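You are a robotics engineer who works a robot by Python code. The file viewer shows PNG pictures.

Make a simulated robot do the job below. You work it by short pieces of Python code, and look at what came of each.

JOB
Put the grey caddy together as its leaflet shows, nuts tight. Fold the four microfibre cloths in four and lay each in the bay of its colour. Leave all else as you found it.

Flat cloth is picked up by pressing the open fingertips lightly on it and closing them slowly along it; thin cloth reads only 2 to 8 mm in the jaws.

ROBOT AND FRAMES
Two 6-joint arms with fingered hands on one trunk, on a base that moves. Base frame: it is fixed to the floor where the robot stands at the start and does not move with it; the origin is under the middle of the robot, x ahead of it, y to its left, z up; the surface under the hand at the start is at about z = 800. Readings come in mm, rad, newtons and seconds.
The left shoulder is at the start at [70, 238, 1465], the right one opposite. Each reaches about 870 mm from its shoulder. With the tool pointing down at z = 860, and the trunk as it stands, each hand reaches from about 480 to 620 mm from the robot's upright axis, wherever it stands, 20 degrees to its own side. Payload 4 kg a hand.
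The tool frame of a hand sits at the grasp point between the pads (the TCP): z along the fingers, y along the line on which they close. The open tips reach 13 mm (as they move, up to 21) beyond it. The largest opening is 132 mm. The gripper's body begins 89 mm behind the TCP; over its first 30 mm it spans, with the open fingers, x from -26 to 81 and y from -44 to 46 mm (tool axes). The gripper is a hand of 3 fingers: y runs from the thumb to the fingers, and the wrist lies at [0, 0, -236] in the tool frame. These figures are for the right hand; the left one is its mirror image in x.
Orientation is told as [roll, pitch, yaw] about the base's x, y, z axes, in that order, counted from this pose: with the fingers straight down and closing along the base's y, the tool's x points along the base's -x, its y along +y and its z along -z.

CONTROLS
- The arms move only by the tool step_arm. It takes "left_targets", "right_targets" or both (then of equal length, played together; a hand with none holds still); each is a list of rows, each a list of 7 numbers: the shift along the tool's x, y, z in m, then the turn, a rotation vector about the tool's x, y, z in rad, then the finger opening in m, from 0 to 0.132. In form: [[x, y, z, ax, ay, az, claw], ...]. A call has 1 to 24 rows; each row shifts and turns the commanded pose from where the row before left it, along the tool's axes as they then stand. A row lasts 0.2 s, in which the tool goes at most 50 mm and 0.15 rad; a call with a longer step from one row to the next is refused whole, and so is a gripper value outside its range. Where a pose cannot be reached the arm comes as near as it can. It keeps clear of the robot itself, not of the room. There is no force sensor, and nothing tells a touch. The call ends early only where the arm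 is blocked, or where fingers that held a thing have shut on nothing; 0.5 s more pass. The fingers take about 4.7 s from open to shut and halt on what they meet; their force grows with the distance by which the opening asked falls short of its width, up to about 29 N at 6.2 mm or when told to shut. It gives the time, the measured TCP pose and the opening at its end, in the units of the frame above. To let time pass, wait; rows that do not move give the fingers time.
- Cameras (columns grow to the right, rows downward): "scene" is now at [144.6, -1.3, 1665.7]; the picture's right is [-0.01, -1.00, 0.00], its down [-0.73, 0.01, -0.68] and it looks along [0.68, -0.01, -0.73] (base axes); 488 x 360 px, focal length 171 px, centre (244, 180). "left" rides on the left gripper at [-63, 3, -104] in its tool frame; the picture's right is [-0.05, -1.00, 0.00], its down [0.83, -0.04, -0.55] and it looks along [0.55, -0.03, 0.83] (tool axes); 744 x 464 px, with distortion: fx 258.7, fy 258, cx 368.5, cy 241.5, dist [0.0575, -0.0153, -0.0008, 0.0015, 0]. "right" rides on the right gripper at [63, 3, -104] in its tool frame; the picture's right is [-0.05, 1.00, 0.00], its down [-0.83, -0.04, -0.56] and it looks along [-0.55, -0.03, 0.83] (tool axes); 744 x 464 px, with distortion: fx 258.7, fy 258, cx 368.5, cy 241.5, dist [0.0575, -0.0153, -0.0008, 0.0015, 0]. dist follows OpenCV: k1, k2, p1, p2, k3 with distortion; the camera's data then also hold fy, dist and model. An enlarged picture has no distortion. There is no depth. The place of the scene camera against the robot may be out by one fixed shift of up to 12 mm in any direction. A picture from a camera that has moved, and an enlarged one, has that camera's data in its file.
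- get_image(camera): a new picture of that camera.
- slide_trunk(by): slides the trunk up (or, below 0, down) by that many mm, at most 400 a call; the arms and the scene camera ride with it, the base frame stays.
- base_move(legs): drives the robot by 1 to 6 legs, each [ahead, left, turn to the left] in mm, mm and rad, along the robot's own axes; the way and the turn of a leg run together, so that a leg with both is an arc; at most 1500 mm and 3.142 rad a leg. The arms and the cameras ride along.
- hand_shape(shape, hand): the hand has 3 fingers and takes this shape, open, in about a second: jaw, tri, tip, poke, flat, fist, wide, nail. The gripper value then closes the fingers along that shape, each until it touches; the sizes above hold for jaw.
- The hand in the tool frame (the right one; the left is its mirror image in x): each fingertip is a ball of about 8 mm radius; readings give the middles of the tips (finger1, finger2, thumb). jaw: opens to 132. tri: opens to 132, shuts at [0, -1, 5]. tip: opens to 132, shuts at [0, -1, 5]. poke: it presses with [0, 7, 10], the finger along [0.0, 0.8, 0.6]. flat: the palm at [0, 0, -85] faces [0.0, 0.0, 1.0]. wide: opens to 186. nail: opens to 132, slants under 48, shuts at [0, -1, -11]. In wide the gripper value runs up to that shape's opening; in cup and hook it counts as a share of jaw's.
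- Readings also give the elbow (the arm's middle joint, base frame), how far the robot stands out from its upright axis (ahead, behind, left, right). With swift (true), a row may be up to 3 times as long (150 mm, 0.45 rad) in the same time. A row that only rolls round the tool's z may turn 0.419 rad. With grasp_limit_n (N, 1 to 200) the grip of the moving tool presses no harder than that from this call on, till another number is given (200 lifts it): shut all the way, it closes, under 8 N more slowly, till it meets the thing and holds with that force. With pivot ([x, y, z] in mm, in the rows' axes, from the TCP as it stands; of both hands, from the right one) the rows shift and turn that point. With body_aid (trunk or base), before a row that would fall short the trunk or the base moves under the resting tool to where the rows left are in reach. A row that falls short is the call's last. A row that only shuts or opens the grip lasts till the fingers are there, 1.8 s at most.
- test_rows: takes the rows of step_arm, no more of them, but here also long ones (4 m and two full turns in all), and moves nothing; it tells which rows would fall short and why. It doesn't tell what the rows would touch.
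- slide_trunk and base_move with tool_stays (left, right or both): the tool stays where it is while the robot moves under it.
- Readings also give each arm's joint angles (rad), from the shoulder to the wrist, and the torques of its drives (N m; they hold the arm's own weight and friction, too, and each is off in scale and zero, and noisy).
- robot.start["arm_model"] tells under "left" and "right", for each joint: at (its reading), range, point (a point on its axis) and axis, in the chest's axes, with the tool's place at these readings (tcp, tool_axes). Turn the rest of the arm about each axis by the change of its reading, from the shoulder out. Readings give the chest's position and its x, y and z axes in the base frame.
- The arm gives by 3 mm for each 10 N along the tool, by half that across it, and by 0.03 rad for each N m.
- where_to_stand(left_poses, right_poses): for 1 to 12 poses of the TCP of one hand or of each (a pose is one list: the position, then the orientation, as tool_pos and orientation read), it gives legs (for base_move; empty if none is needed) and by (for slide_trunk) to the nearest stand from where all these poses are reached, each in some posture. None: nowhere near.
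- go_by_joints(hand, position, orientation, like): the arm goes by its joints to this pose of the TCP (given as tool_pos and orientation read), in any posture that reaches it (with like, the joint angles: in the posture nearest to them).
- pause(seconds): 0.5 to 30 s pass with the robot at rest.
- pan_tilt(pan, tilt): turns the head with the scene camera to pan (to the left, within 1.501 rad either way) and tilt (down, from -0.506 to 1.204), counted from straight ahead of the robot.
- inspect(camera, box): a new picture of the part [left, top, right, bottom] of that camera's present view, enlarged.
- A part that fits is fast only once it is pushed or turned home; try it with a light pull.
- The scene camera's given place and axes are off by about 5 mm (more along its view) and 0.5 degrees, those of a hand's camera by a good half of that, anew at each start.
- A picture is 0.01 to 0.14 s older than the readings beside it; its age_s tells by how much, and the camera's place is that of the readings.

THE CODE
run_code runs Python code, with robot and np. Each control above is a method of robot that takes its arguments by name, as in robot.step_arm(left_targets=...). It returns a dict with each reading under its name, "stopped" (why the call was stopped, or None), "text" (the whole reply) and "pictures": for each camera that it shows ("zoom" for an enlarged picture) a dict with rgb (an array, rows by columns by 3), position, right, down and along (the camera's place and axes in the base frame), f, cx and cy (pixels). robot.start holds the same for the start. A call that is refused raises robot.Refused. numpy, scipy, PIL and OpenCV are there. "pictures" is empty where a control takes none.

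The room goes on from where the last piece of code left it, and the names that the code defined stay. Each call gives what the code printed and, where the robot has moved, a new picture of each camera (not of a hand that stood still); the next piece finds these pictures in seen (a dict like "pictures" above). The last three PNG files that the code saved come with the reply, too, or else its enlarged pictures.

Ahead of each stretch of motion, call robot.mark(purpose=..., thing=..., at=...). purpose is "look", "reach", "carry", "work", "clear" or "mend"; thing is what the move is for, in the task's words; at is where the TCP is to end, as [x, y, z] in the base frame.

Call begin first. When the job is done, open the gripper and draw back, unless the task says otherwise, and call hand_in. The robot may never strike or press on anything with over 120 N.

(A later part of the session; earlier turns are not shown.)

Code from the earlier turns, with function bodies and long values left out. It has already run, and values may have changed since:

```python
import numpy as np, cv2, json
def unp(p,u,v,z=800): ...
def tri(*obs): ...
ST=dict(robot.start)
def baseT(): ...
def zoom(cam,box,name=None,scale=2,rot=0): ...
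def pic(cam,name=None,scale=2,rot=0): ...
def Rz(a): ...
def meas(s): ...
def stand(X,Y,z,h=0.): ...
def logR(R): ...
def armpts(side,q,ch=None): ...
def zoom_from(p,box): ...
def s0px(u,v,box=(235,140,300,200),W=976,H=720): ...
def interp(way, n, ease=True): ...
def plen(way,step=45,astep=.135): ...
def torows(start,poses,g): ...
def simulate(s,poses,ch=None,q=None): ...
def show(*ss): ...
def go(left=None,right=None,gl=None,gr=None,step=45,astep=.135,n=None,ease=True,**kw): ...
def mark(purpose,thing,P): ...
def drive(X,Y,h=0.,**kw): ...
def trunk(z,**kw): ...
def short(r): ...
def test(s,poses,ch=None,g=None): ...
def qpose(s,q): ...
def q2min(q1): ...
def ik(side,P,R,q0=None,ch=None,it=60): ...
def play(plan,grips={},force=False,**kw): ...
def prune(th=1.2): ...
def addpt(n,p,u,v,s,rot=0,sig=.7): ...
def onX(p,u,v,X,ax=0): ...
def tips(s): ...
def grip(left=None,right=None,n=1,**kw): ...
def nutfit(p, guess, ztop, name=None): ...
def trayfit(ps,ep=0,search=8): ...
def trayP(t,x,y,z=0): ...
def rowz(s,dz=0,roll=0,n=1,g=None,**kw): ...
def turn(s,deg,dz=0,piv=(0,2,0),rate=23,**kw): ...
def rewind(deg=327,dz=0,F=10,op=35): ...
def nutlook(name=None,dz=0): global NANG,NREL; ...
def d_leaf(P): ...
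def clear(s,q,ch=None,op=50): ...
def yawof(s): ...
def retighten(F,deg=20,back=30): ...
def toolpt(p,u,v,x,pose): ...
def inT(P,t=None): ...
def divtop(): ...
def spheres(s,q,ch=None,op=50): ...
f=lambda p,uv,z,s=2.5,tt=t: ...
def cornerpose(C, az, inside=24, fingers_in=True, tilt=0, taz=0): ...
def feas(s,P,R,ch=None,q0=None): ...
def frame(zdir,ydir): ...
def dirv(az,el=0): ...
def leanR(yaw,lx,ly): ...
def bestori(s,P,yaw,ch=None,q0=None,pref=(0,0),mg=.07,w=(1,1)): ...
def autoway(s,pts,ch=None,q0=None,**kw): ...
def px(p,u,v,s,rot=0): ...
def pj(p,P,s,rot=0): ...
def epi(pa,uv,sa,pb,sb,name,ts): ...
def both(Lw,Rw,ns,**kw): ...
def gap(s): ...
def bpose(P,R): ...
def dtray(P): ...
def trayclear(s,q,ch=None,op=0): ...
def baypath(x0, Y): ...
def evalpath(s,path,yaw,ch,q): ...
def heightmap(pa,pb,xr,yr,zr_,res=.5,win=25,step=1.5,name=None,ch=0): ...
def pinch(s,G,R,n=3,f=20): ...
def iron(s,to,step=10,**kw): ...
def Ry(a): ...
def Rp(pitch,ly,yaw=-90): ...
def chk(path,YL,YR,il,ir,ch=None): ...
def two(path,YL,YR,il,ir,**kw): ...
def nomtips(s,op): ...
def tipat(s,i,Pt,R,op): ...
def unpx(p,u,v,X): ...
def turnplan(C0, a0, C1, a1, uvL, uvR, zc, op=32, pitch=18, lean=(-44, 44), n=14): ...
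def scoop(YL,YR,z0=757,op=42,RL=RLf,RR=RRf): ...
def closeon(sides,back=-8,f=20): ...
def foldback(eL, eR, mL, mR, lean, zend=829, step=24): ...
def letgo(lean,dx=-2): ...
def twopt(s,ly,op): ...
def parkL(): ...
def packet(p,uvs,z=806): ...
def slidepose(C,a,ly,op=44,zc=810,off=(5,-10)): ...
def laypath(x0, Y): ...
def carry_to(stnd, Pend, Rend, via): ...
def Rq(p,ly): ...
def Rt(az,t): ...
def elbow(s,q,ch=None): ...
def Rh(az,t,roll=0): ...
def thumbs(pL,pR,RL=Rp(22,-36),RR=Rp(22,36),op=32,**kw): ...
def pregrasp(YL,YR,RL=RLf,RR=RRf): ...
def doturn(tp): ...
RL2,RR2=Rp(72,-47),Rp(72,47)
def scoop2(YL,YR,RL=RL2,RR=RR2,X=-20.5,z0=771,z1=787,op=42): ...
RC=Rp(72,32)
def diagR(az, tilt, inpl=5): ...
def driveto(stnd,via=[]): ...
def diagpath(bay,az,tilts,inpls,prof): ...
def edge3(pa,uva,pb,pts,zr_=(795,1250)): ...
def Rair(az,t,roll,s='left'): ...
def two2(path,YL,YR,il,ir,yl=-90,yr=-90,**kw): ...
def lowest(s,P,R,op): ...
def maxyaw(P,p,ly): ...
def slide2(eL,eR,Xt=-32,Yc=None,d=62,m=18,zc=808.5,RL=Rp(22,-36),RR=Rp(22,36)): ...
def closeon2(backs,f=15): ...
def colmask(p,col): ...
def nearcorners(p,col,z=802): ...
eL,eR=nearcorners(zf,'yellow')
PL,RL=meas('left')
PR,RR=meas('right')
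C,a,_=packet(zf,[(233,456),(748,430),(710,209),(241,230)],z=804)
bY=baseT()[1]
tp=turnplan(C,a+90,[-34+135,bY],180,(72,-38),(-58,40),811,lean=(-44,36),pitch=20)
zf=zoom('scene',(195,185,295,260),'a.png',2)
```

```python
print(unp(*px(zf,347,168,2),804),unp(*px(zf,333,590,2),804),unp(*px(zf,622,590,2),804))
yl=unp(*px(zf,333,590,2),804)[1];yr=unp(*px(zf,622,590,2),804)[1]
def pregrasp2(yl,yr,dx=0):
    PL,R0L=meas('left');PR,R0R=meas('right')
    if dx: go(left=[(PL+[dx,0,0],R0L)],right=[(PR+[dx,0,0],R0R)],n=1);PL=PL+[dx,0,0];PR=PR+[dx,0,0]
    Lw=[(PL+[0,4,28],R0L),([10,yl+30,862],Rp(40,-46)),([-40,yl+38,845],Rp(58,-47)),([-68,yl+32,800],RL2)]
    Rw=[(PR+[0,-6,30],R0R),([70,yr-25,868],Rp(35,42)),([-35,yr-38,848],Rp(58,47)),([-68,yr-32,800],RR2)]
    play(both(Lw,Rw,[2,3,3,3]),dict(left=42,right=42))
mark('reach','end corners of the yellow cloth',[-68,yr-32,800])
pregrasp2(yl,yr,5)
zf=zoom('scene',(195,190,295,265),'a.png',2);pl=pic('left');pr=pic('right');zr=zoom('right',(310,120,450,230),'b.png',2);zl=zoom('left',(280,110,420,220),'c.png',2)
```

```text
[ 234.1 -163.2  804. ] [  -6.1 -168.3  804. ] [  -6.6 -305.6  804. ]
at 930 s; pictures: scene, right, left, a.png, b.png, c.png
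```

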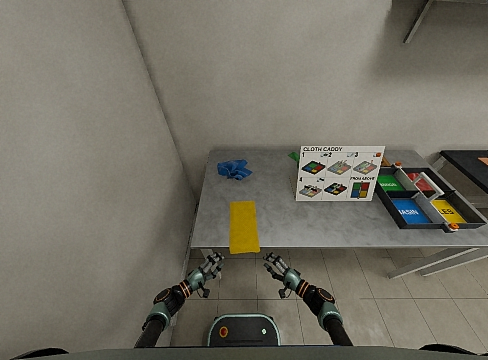

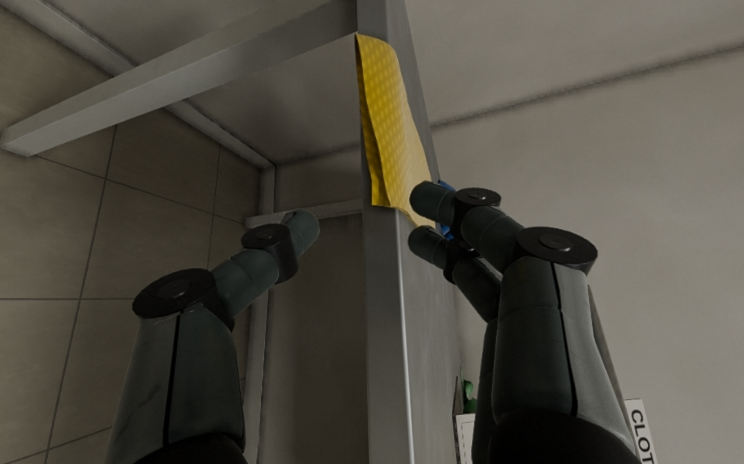

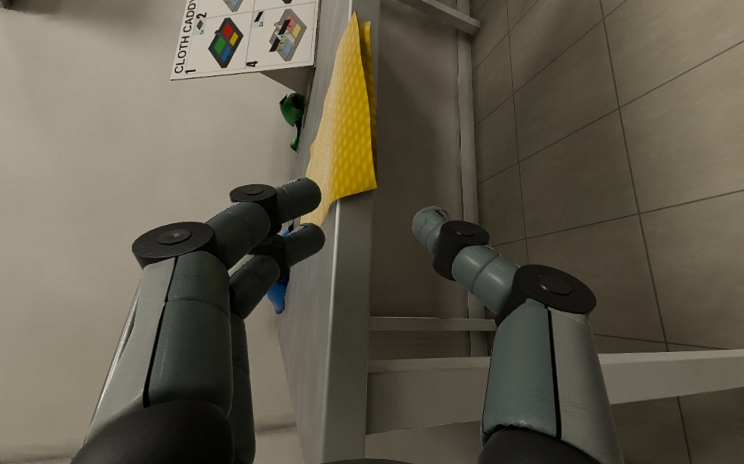

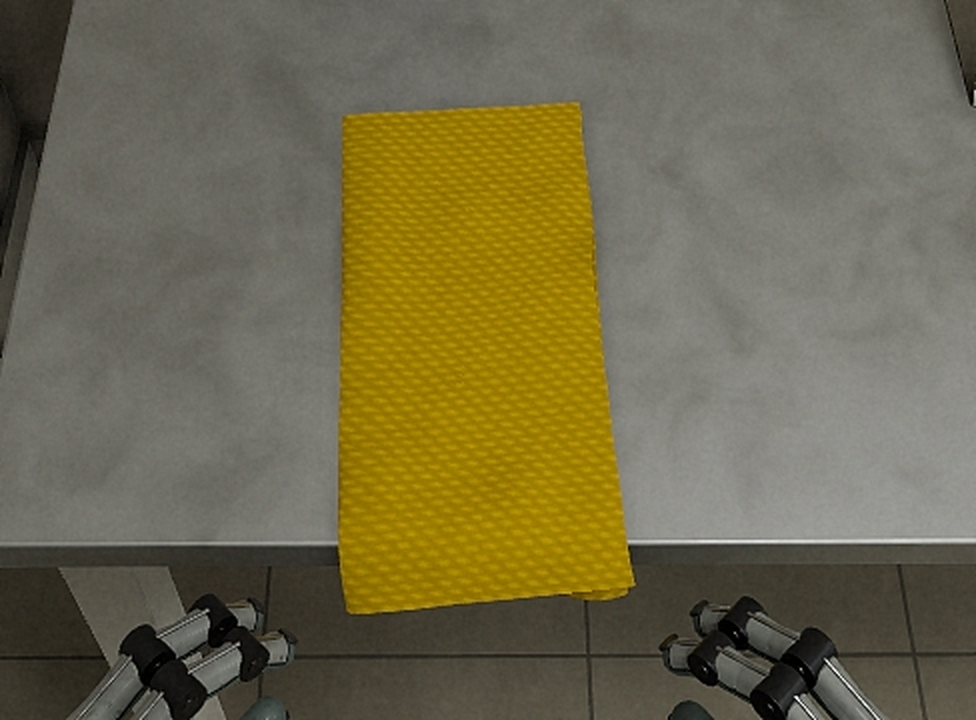

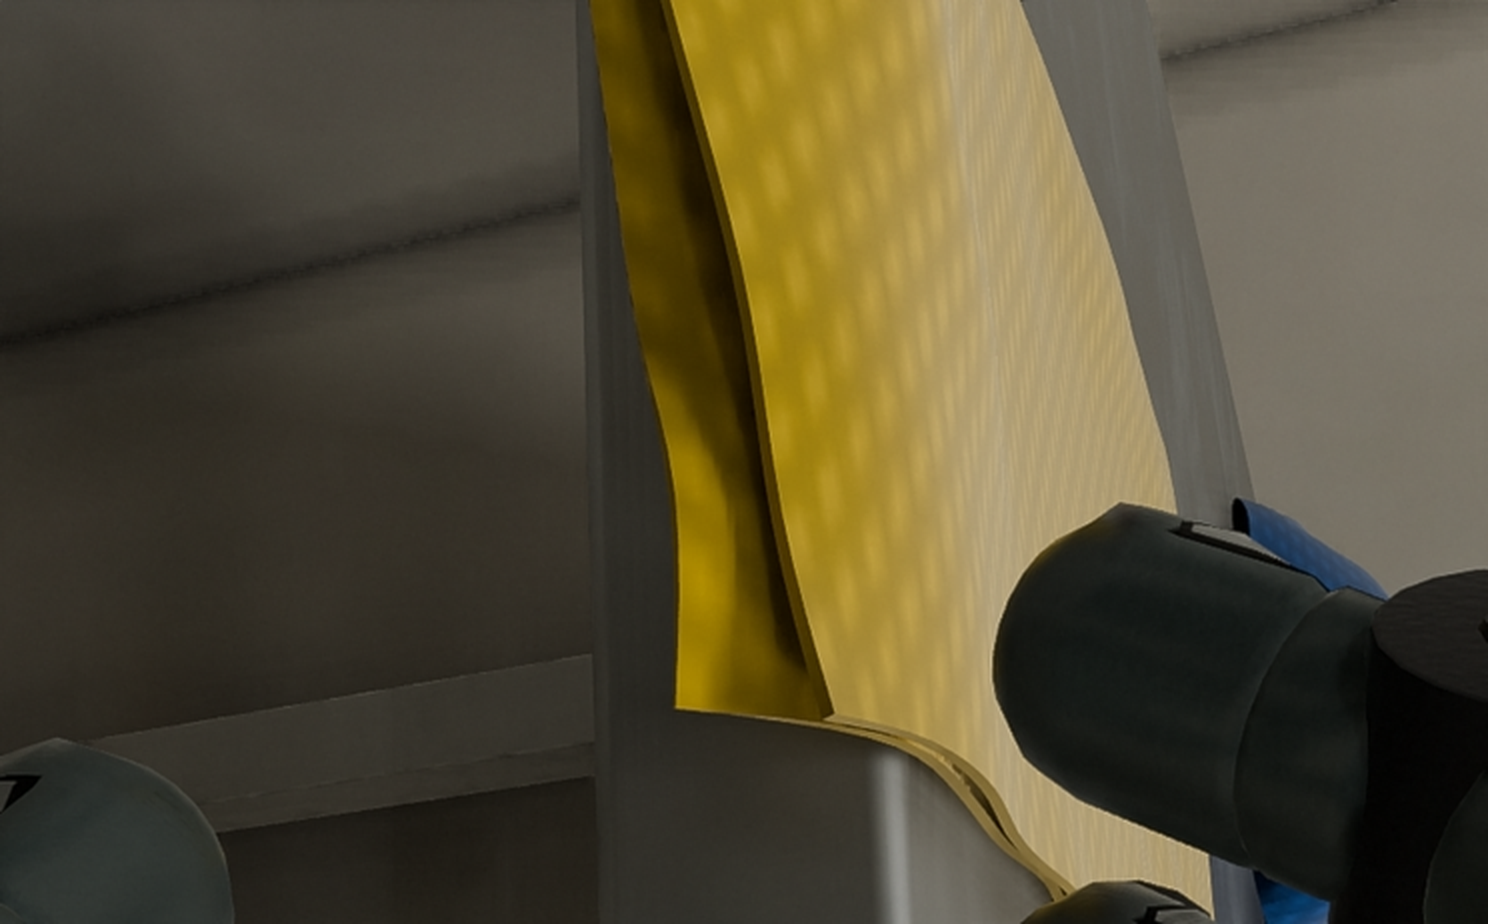

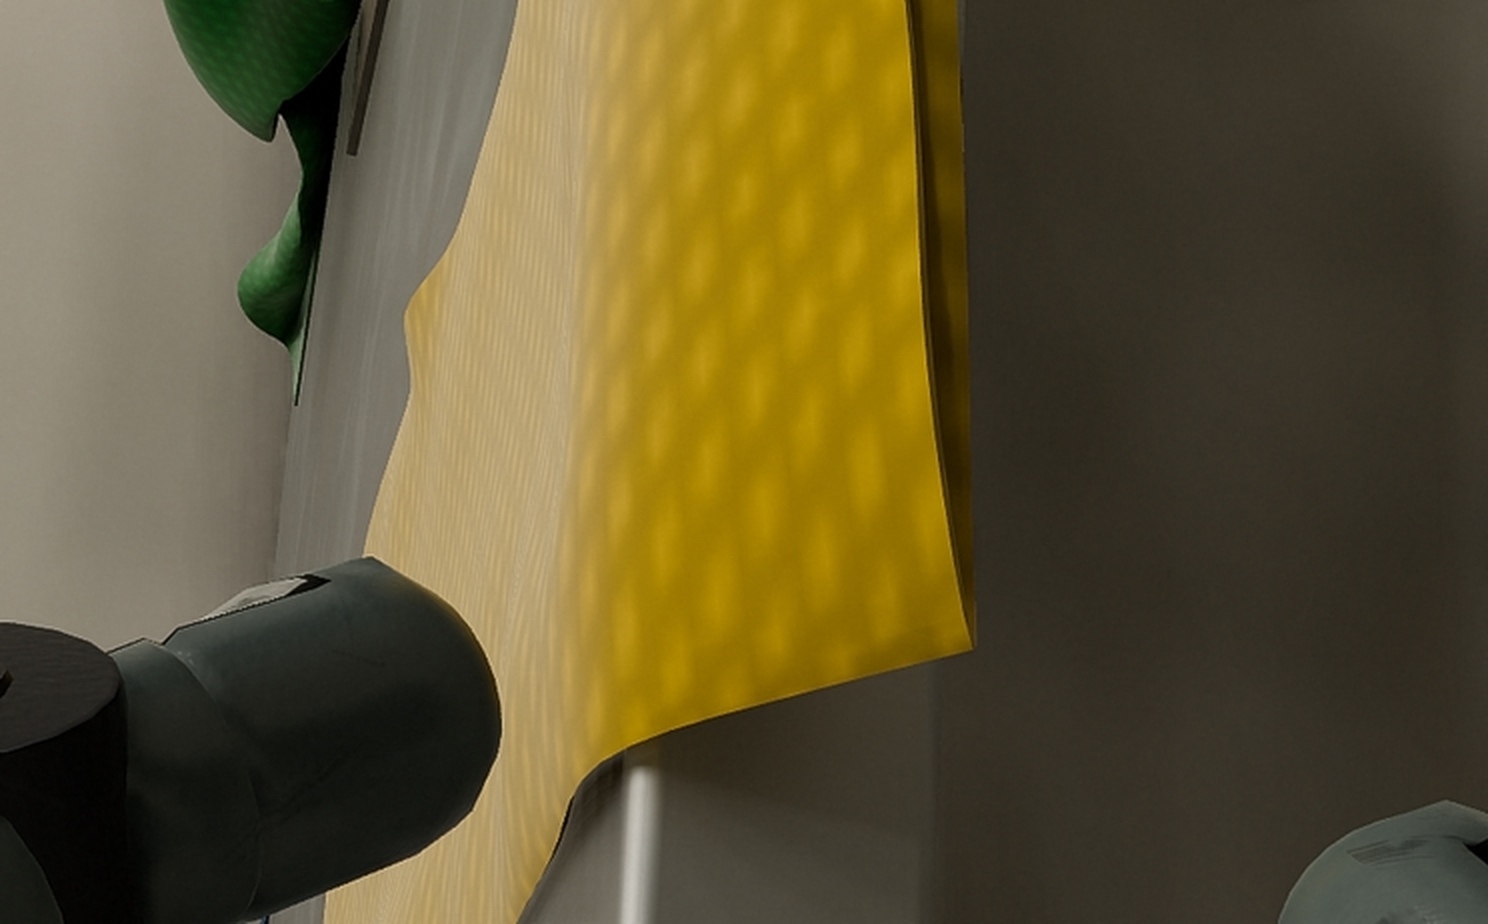

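```python
print('R top',tri(px(zf,635,585,2),px(zr,832,715,2)),'R bottom',tri(px(zf,626,596,2),px(zr,677,709,2)),'L',tri(px(zf,347,613,2),px(zl,973,648,2)))
```

```text
R top (array([ -25.5, -310.7,  798.7]), [0.2, 0.2]) R bottom (array([ -26. , -307.8,  786.3]), [0.4, 0.4]) L (array([ -30.7, -173.7,  779.8]), [1.1, 1.1])
at 930 s; pictures: none, as the robot has not moved
```

```python
scoop2(-172-11,-309+11,X=-19.5,z0=762)
closeon2(dict(left=-10,right=-3))
pl=pic('left');pr=pic('right');zr=zoom('right',(290,150,450,280),'b.png',2)
```

```text
{'left': [18.3, 18.2, 14.0], 'right': [18.5, 17.9, 13.8]}
at 935 s; pictures: scene, right, left, b.png
```

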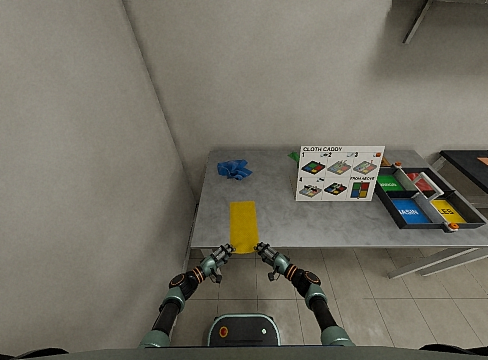

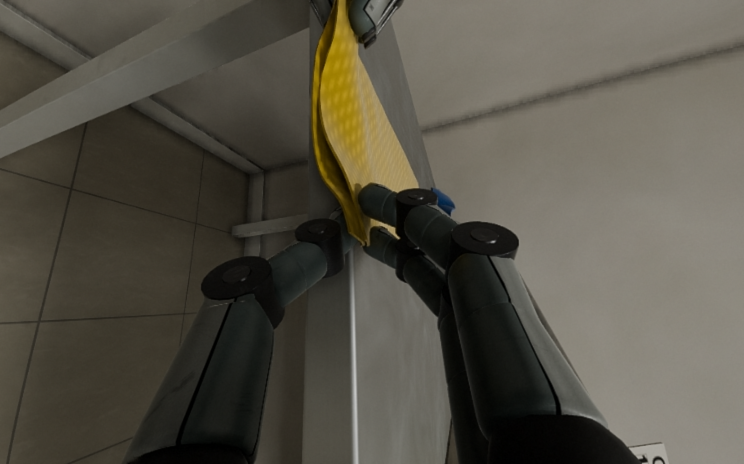

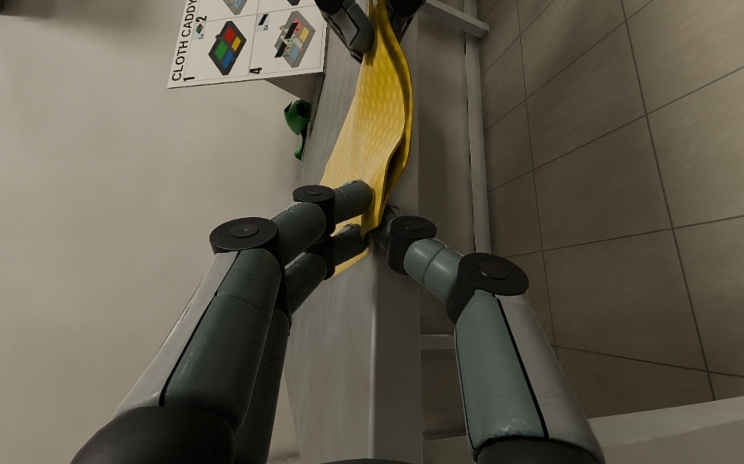

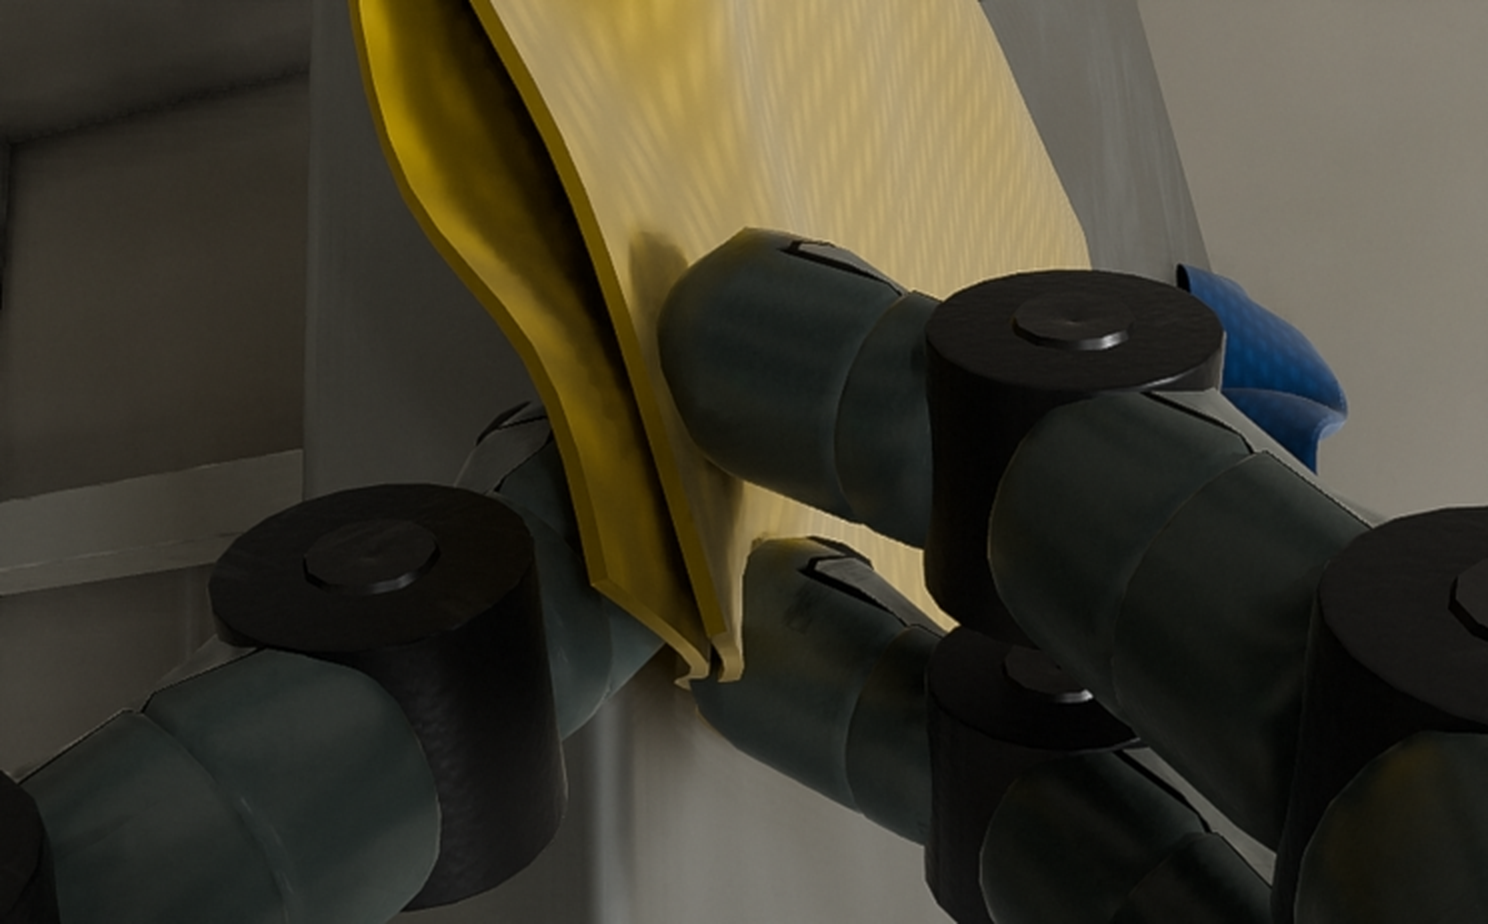

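```python
YL,YR=meas('left')[0][1]+2,meas('right')[0][1]-2;print(YL,YR,YL-YR)
path2=[(-10,880,58),(0,1000,35),(-10,1080,20),(-50,1070,15),(-55,1005,15),(0,985,15),(70,975,20),(130,955,25),(190,925,30)]
mark('work','fold the yellow cloth again',[190,YR,925])
two(path2,YL,YR,-47,47,step=30)
print(gap('left'),gap('right'))
zf=zoom('scene',(200,185,290,252),'a.png',2);pl=pic('left');pr=pic('right');print(nearcorners(zf,'yellow',803))
```

```text
-178.30158845112032 -303.07951585376395 124.77792740264363
[18.  17.6 13. ] [17.8 17.  12.7]
(array([  26.5, -187.8,  803. ]), array([  35.9, -324.5,  803. ]))
at 941 s; pictures: scene, right, left, a.png
```

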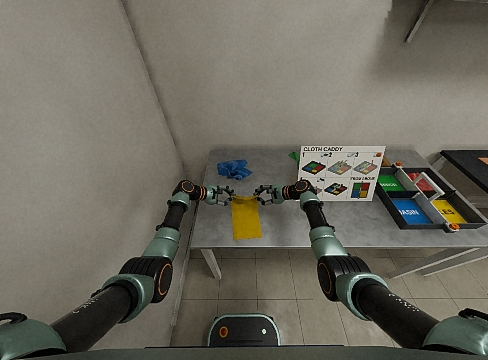

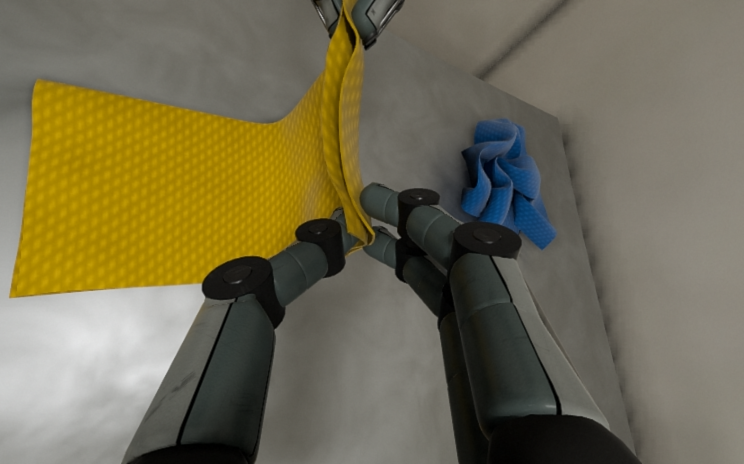

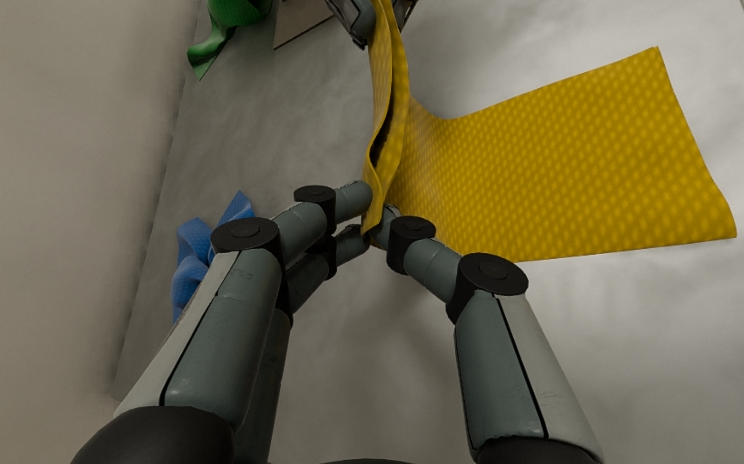

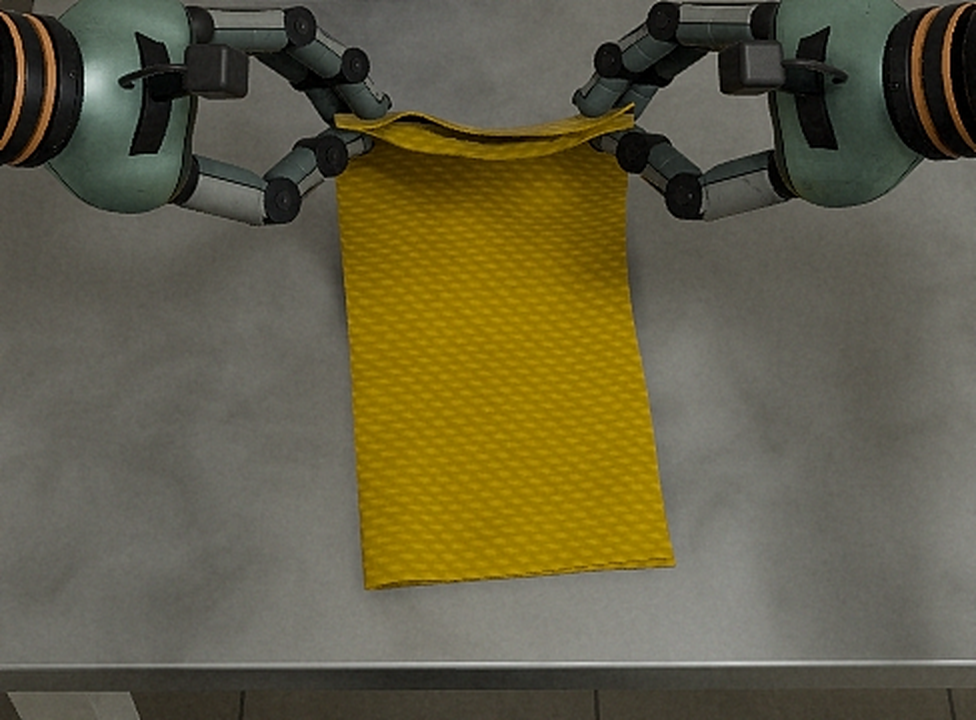

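```python
eL,eR=nearcorners(zf,'yellow',803)
foldback(eL,eR,(15,5),(19,7),47,832)
zf=zoom('scene',(200,195,290,262),'a.png',2)
```

```text
left [  42.1 -192.   832.1] rpy [  66.7  -22.7 -132. ] grip 0.0 q [-0.08, -0.05, 1.22, 1.41, -0.81, -1.4]
right [  55.5 -316.4  831.7] rpy [ 66.9  22.8 -47.9] grip 0.0 q [-0.04, 0.03, 1.18, 1.5, -0.83, -1.41]
[18.2 18.7 13.5] [17.8 17.  12.7]
at 943 s; pictures: scene, right, left, a.png
```

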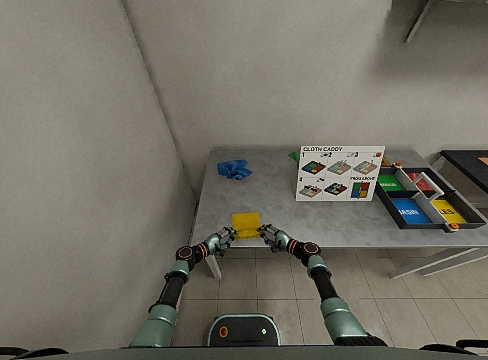

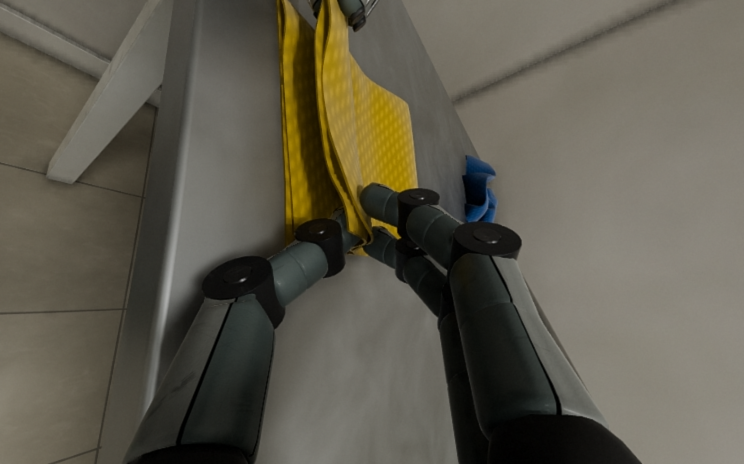

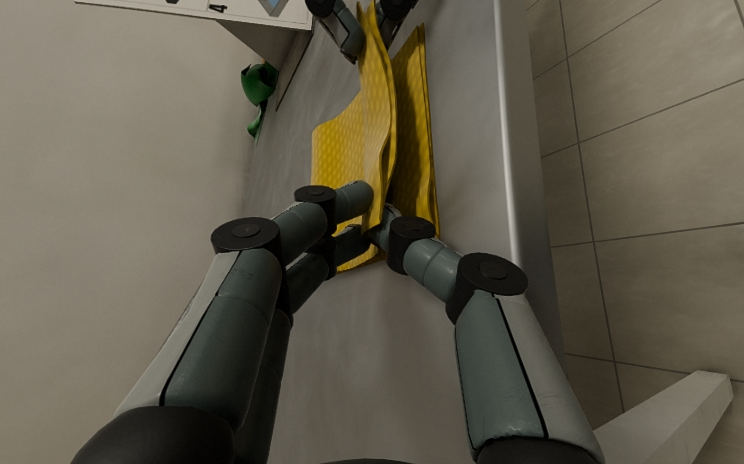

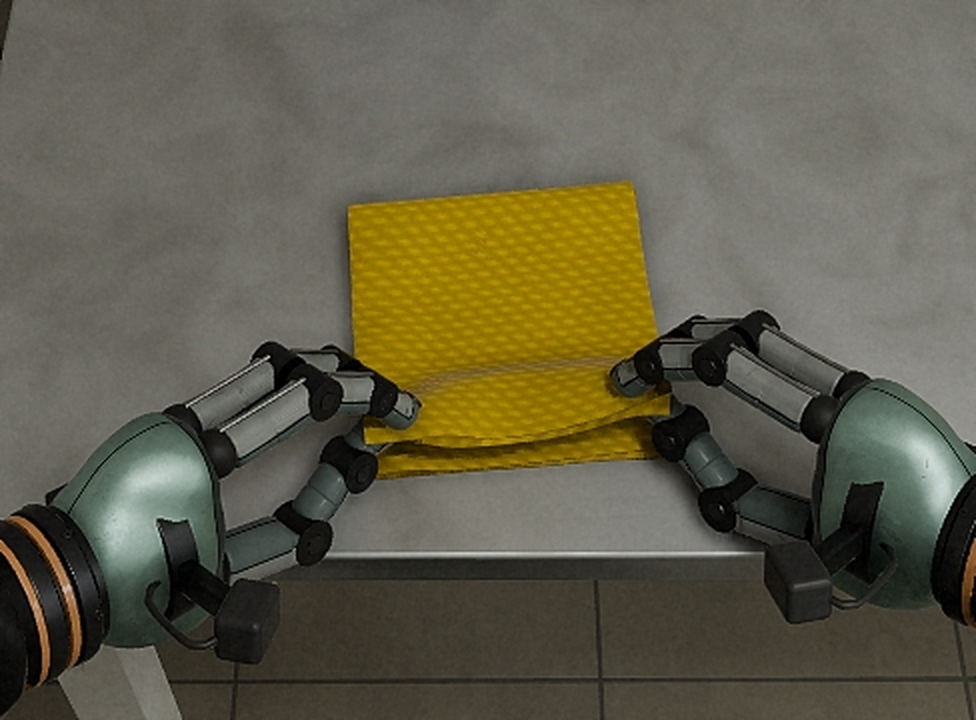

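```python
mark('clear','yellow cloth',[40,-350,870])
letgo(47)
zf=zoom('scene',(200,195,290,262),'a.png',2);pl=pic('left');pr=pic('right')
```

```text
at 945 s; pictures: scene, right, left, a.png
```

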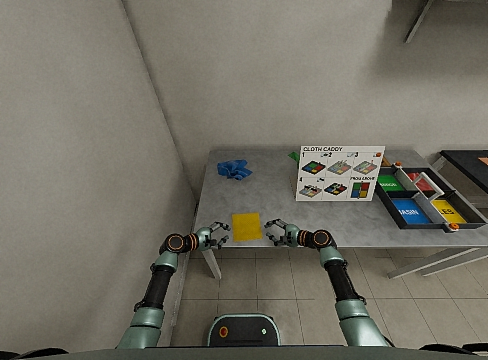

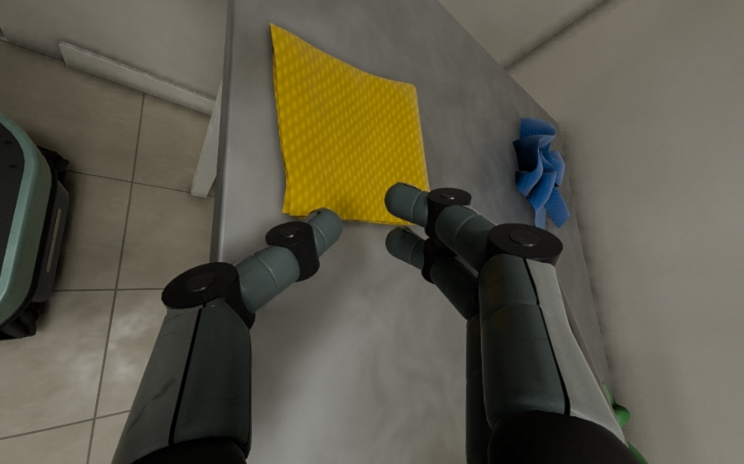

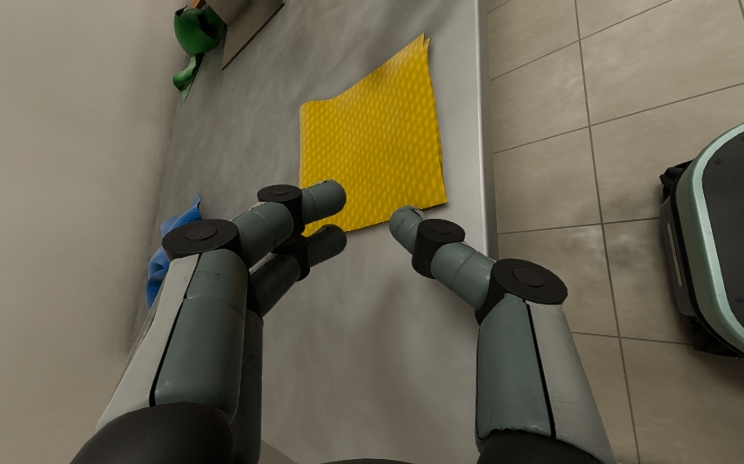

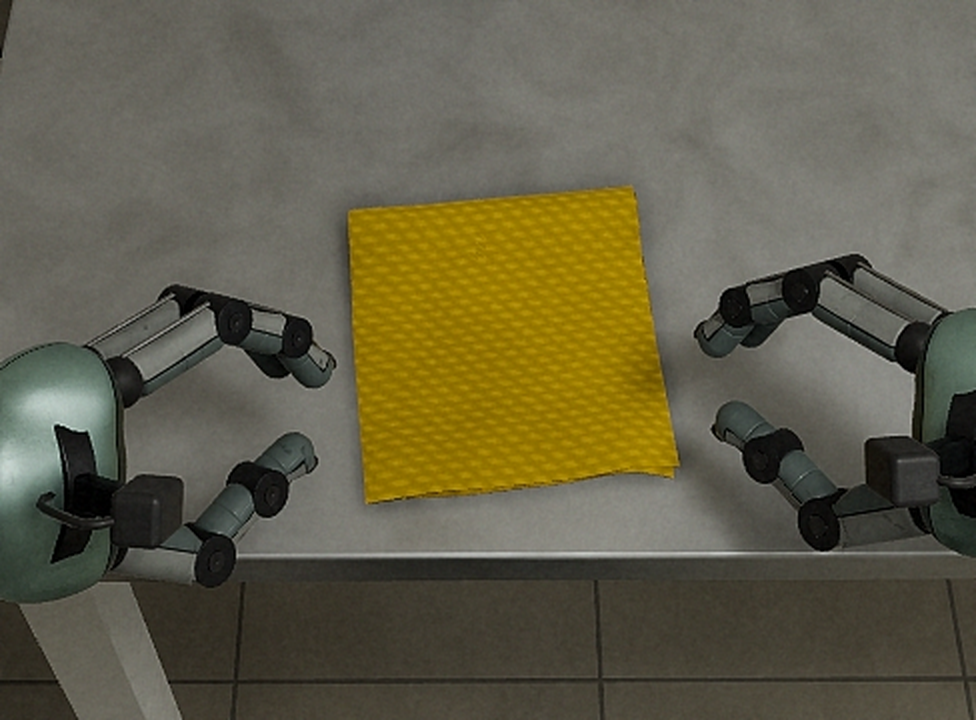

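```python
def cornerout(C,a,corner,Xc=-39,dY=-88,a1=-22):
    M=Rz(np.radians(a1-a))[:2,:2];rel=M@(np.array(corner)-C)[:2];Yc=baseT()[1]+dY;C1=np.array([Xc,Yc])-rel
    tp=turnplan(C,a,C1,a1,(22,36),(5,-32),810.5,lean=(-53,42),pitch=22,n=8)
    for s in tp: print(s,simulate(s,tp[s])[:2])
    doturn(tp);PR,RR=meas('right')
    go(right=[(PR+[-3,-6,26],RR),([-30,Yc-38,850],Rp(52,38)),([-78,Yc-20,802],RC)],gr=42,step=32)
C,a,_=packet(zf,[(366,502),(679,468),(633,186),(348,209)],z=807)
mark('work','yellow cloth to the table edge',[60,-340,823])
cornerout(C,a,unp(*px(zf,678,468,2),807))
zf=zoom('scene',(210,210,300,277),'a.png',2);pr=pic('right');zr=zoom('right',(290,110,450,240),'b.png',2)
```

```text
[[14.0, -190.0], [29.0, -325.0], [170.0, -314.0], [158.0, -176.0]] centre [  92.7 -251.1  807. ] angle 5.3 size 143 138
left (0.07729915778489883, 0.07765176366839707)
right (0.05351343020543696, 0.124356350748363)
at 952 s; pictures: scene, right, left, a.png, b.png
```

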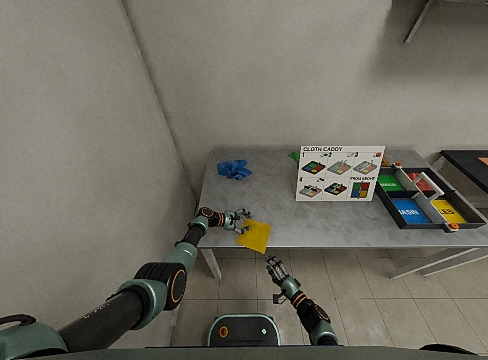

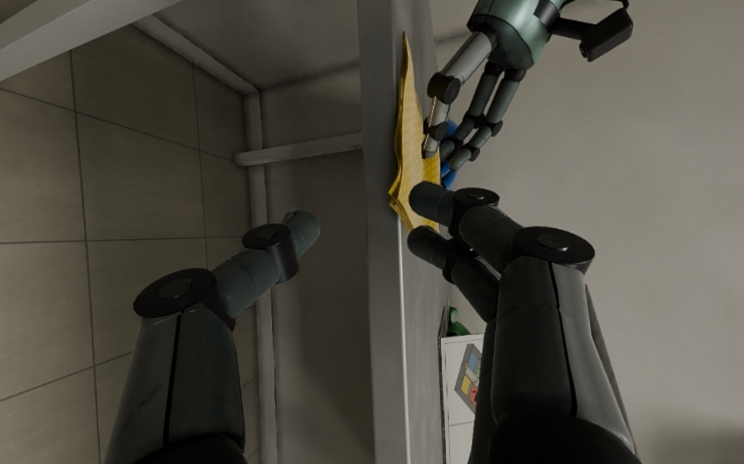

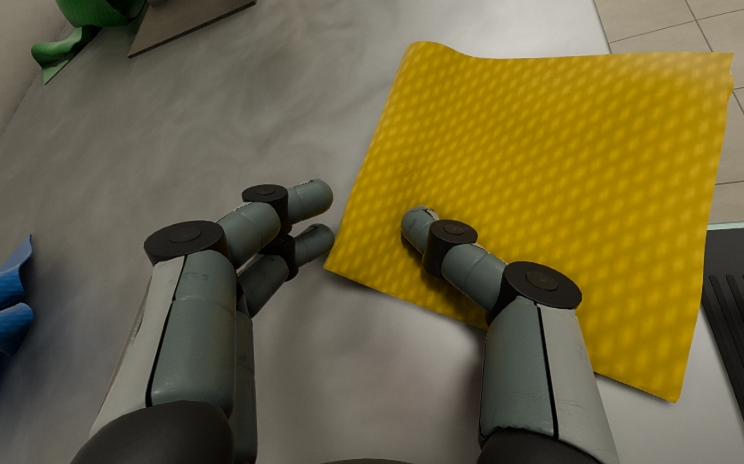

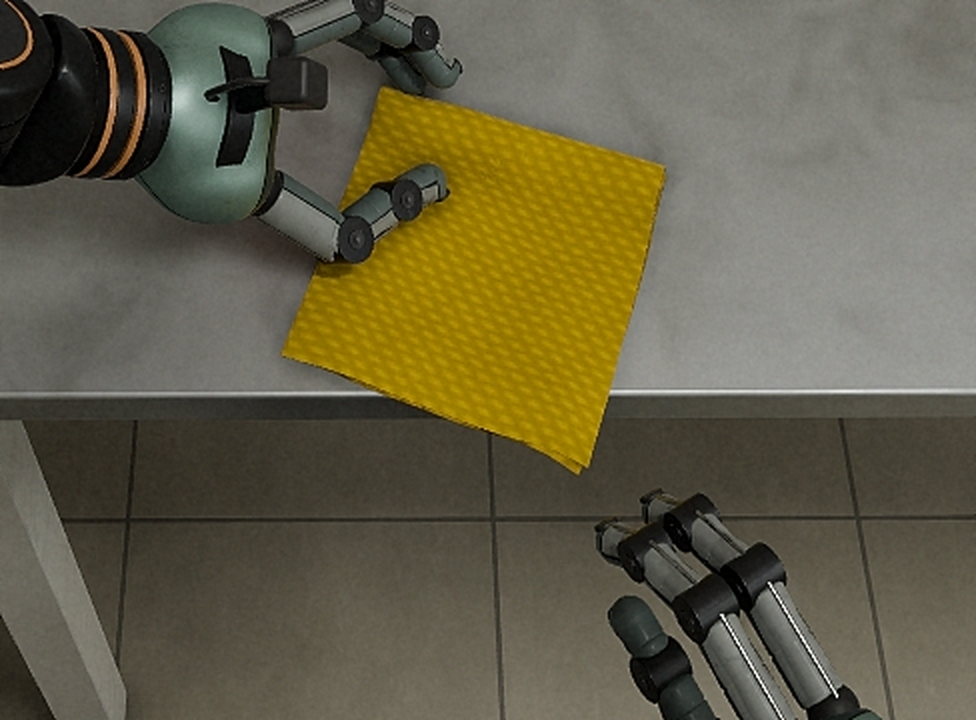

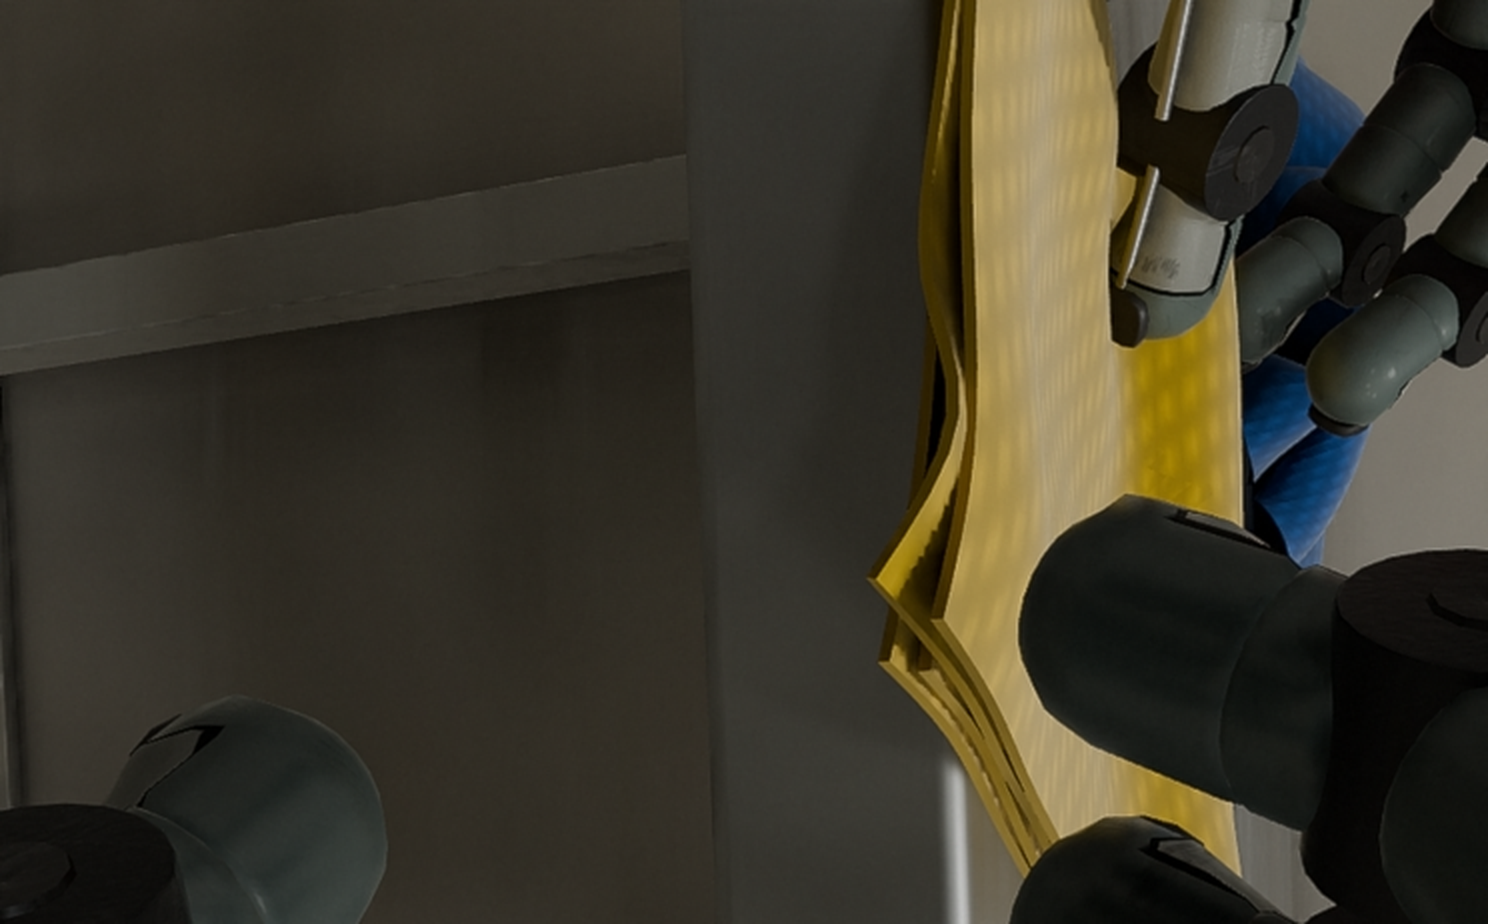

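```python
c0=tri(px(zf,589,466,2),px(zr,938,618,2));print(c0,unpx(*px(zr,880,660,2),-30),unpx(*px(zr,925,668,2),-27))
scoop2(None,c0[0][1]+11,RR=RC,X=-19.5,z0=773,z1=786)
closeon2(dict(right=0),20)
zr=zoom('right',(290,150,450,280),'b.png',2)
```

```text
(array([ -37.7, -327.4,  804.4]), [0.5, 0.5]) [ -30.  -329.2  797.1] [ -27.  -329.8  800.5]
{'right': [21.0, 22.3, 17.6]}
at 957 s; pictures: scene, right, b.png
```

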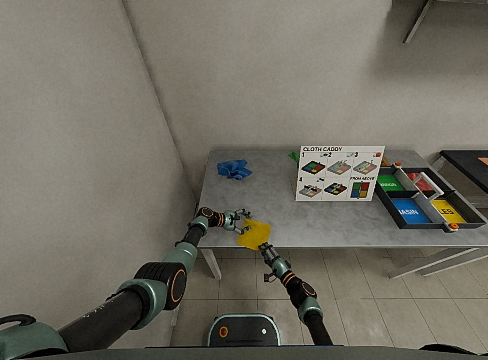

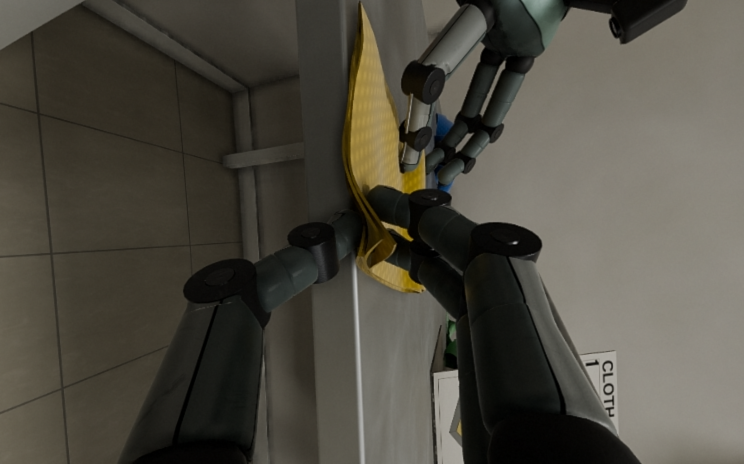

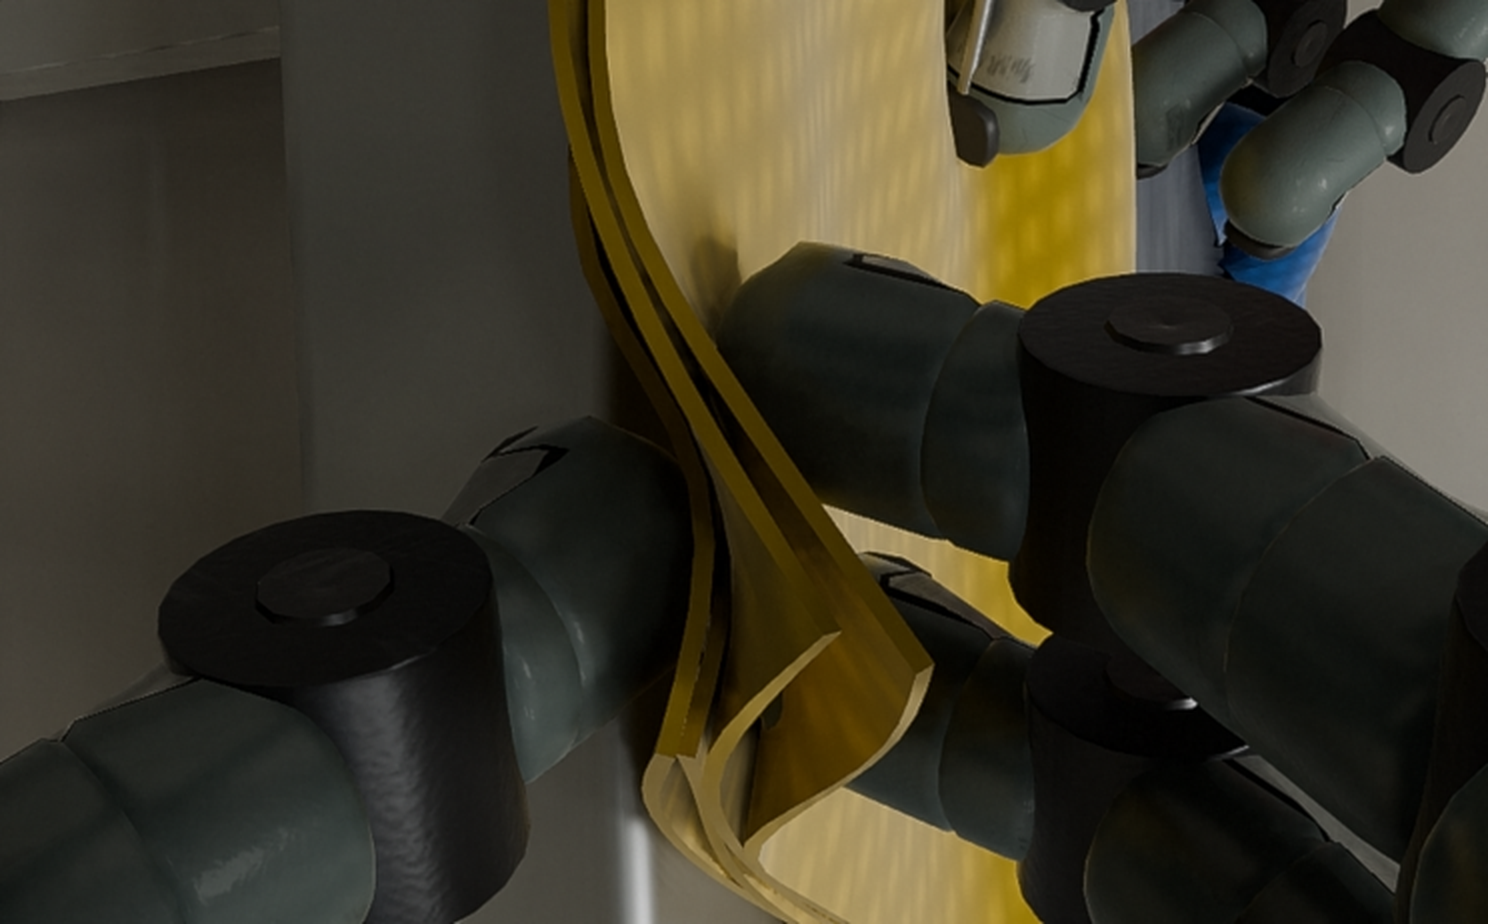

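```python
PL,RL=meas('left');PR,RR=meas('right')
mark('carry','folded yellow cloth',[95,-400,1010])
go(left=[(PL+[-5,15,30],RL),([40,-150,930],Rp(20,-55))],step=40)
w=[([0,-318,850],Rp(62,32)),([45,-335,930],Rp(40,28)),([95,-420,1015],Rp(14,12))]
go(right=w,step=26)
print(gap('right'))
zf=zoom('scene',(245,170,325,230),'a.png',2);pl=pic('left');pr=pic('right')
for st in [(-360,-1040,0),(-330,-1040,0),(-330,-1000,0),(-340,-1080,5)]:
    ch=stand(st[0],st[1],1430,np.radians(st[2]));q=ST['right_joint angles'];out=[]
    for P,R in diagpath('yellow',135,(8,8,10,12,14,14,14),(5,5,5,5,5,5,5),((-105,237),)+((-102,195),(-88,168),(-60,146),(-25,120),(15,84),(44,44))):
        m,q=feas('right',P,R,ch,q);out.append(round(m,2))
    print(st,out,trayclear('right',q,ch,20))
```

```text
[20.3 21.2 17. ]
(-360, -1040, 0) [0.15, 0.26, 0.29, 0.21, 0.11, 0.03, -0.02] (13, 'nutN', 'finger')
(-330, -1040, 0) [0.08, 0.19, 0.26, 0.18, 0.09, 0.01, -0.09] (16, 'plate', 'finger')
(-330, -1000, 0) [0.1, 0.21, 0.28, 0.28, 0.19, 0.12, 0.07] (13, 'nutN', 'finger')
(-340, -1080, 5) [0.04, 0.15, 0.23, 0.19, 0.09, 0.01, -0.11] (17, 'plate', 'finger')
at 962 s; pictures: scene, right, left, a.png
```

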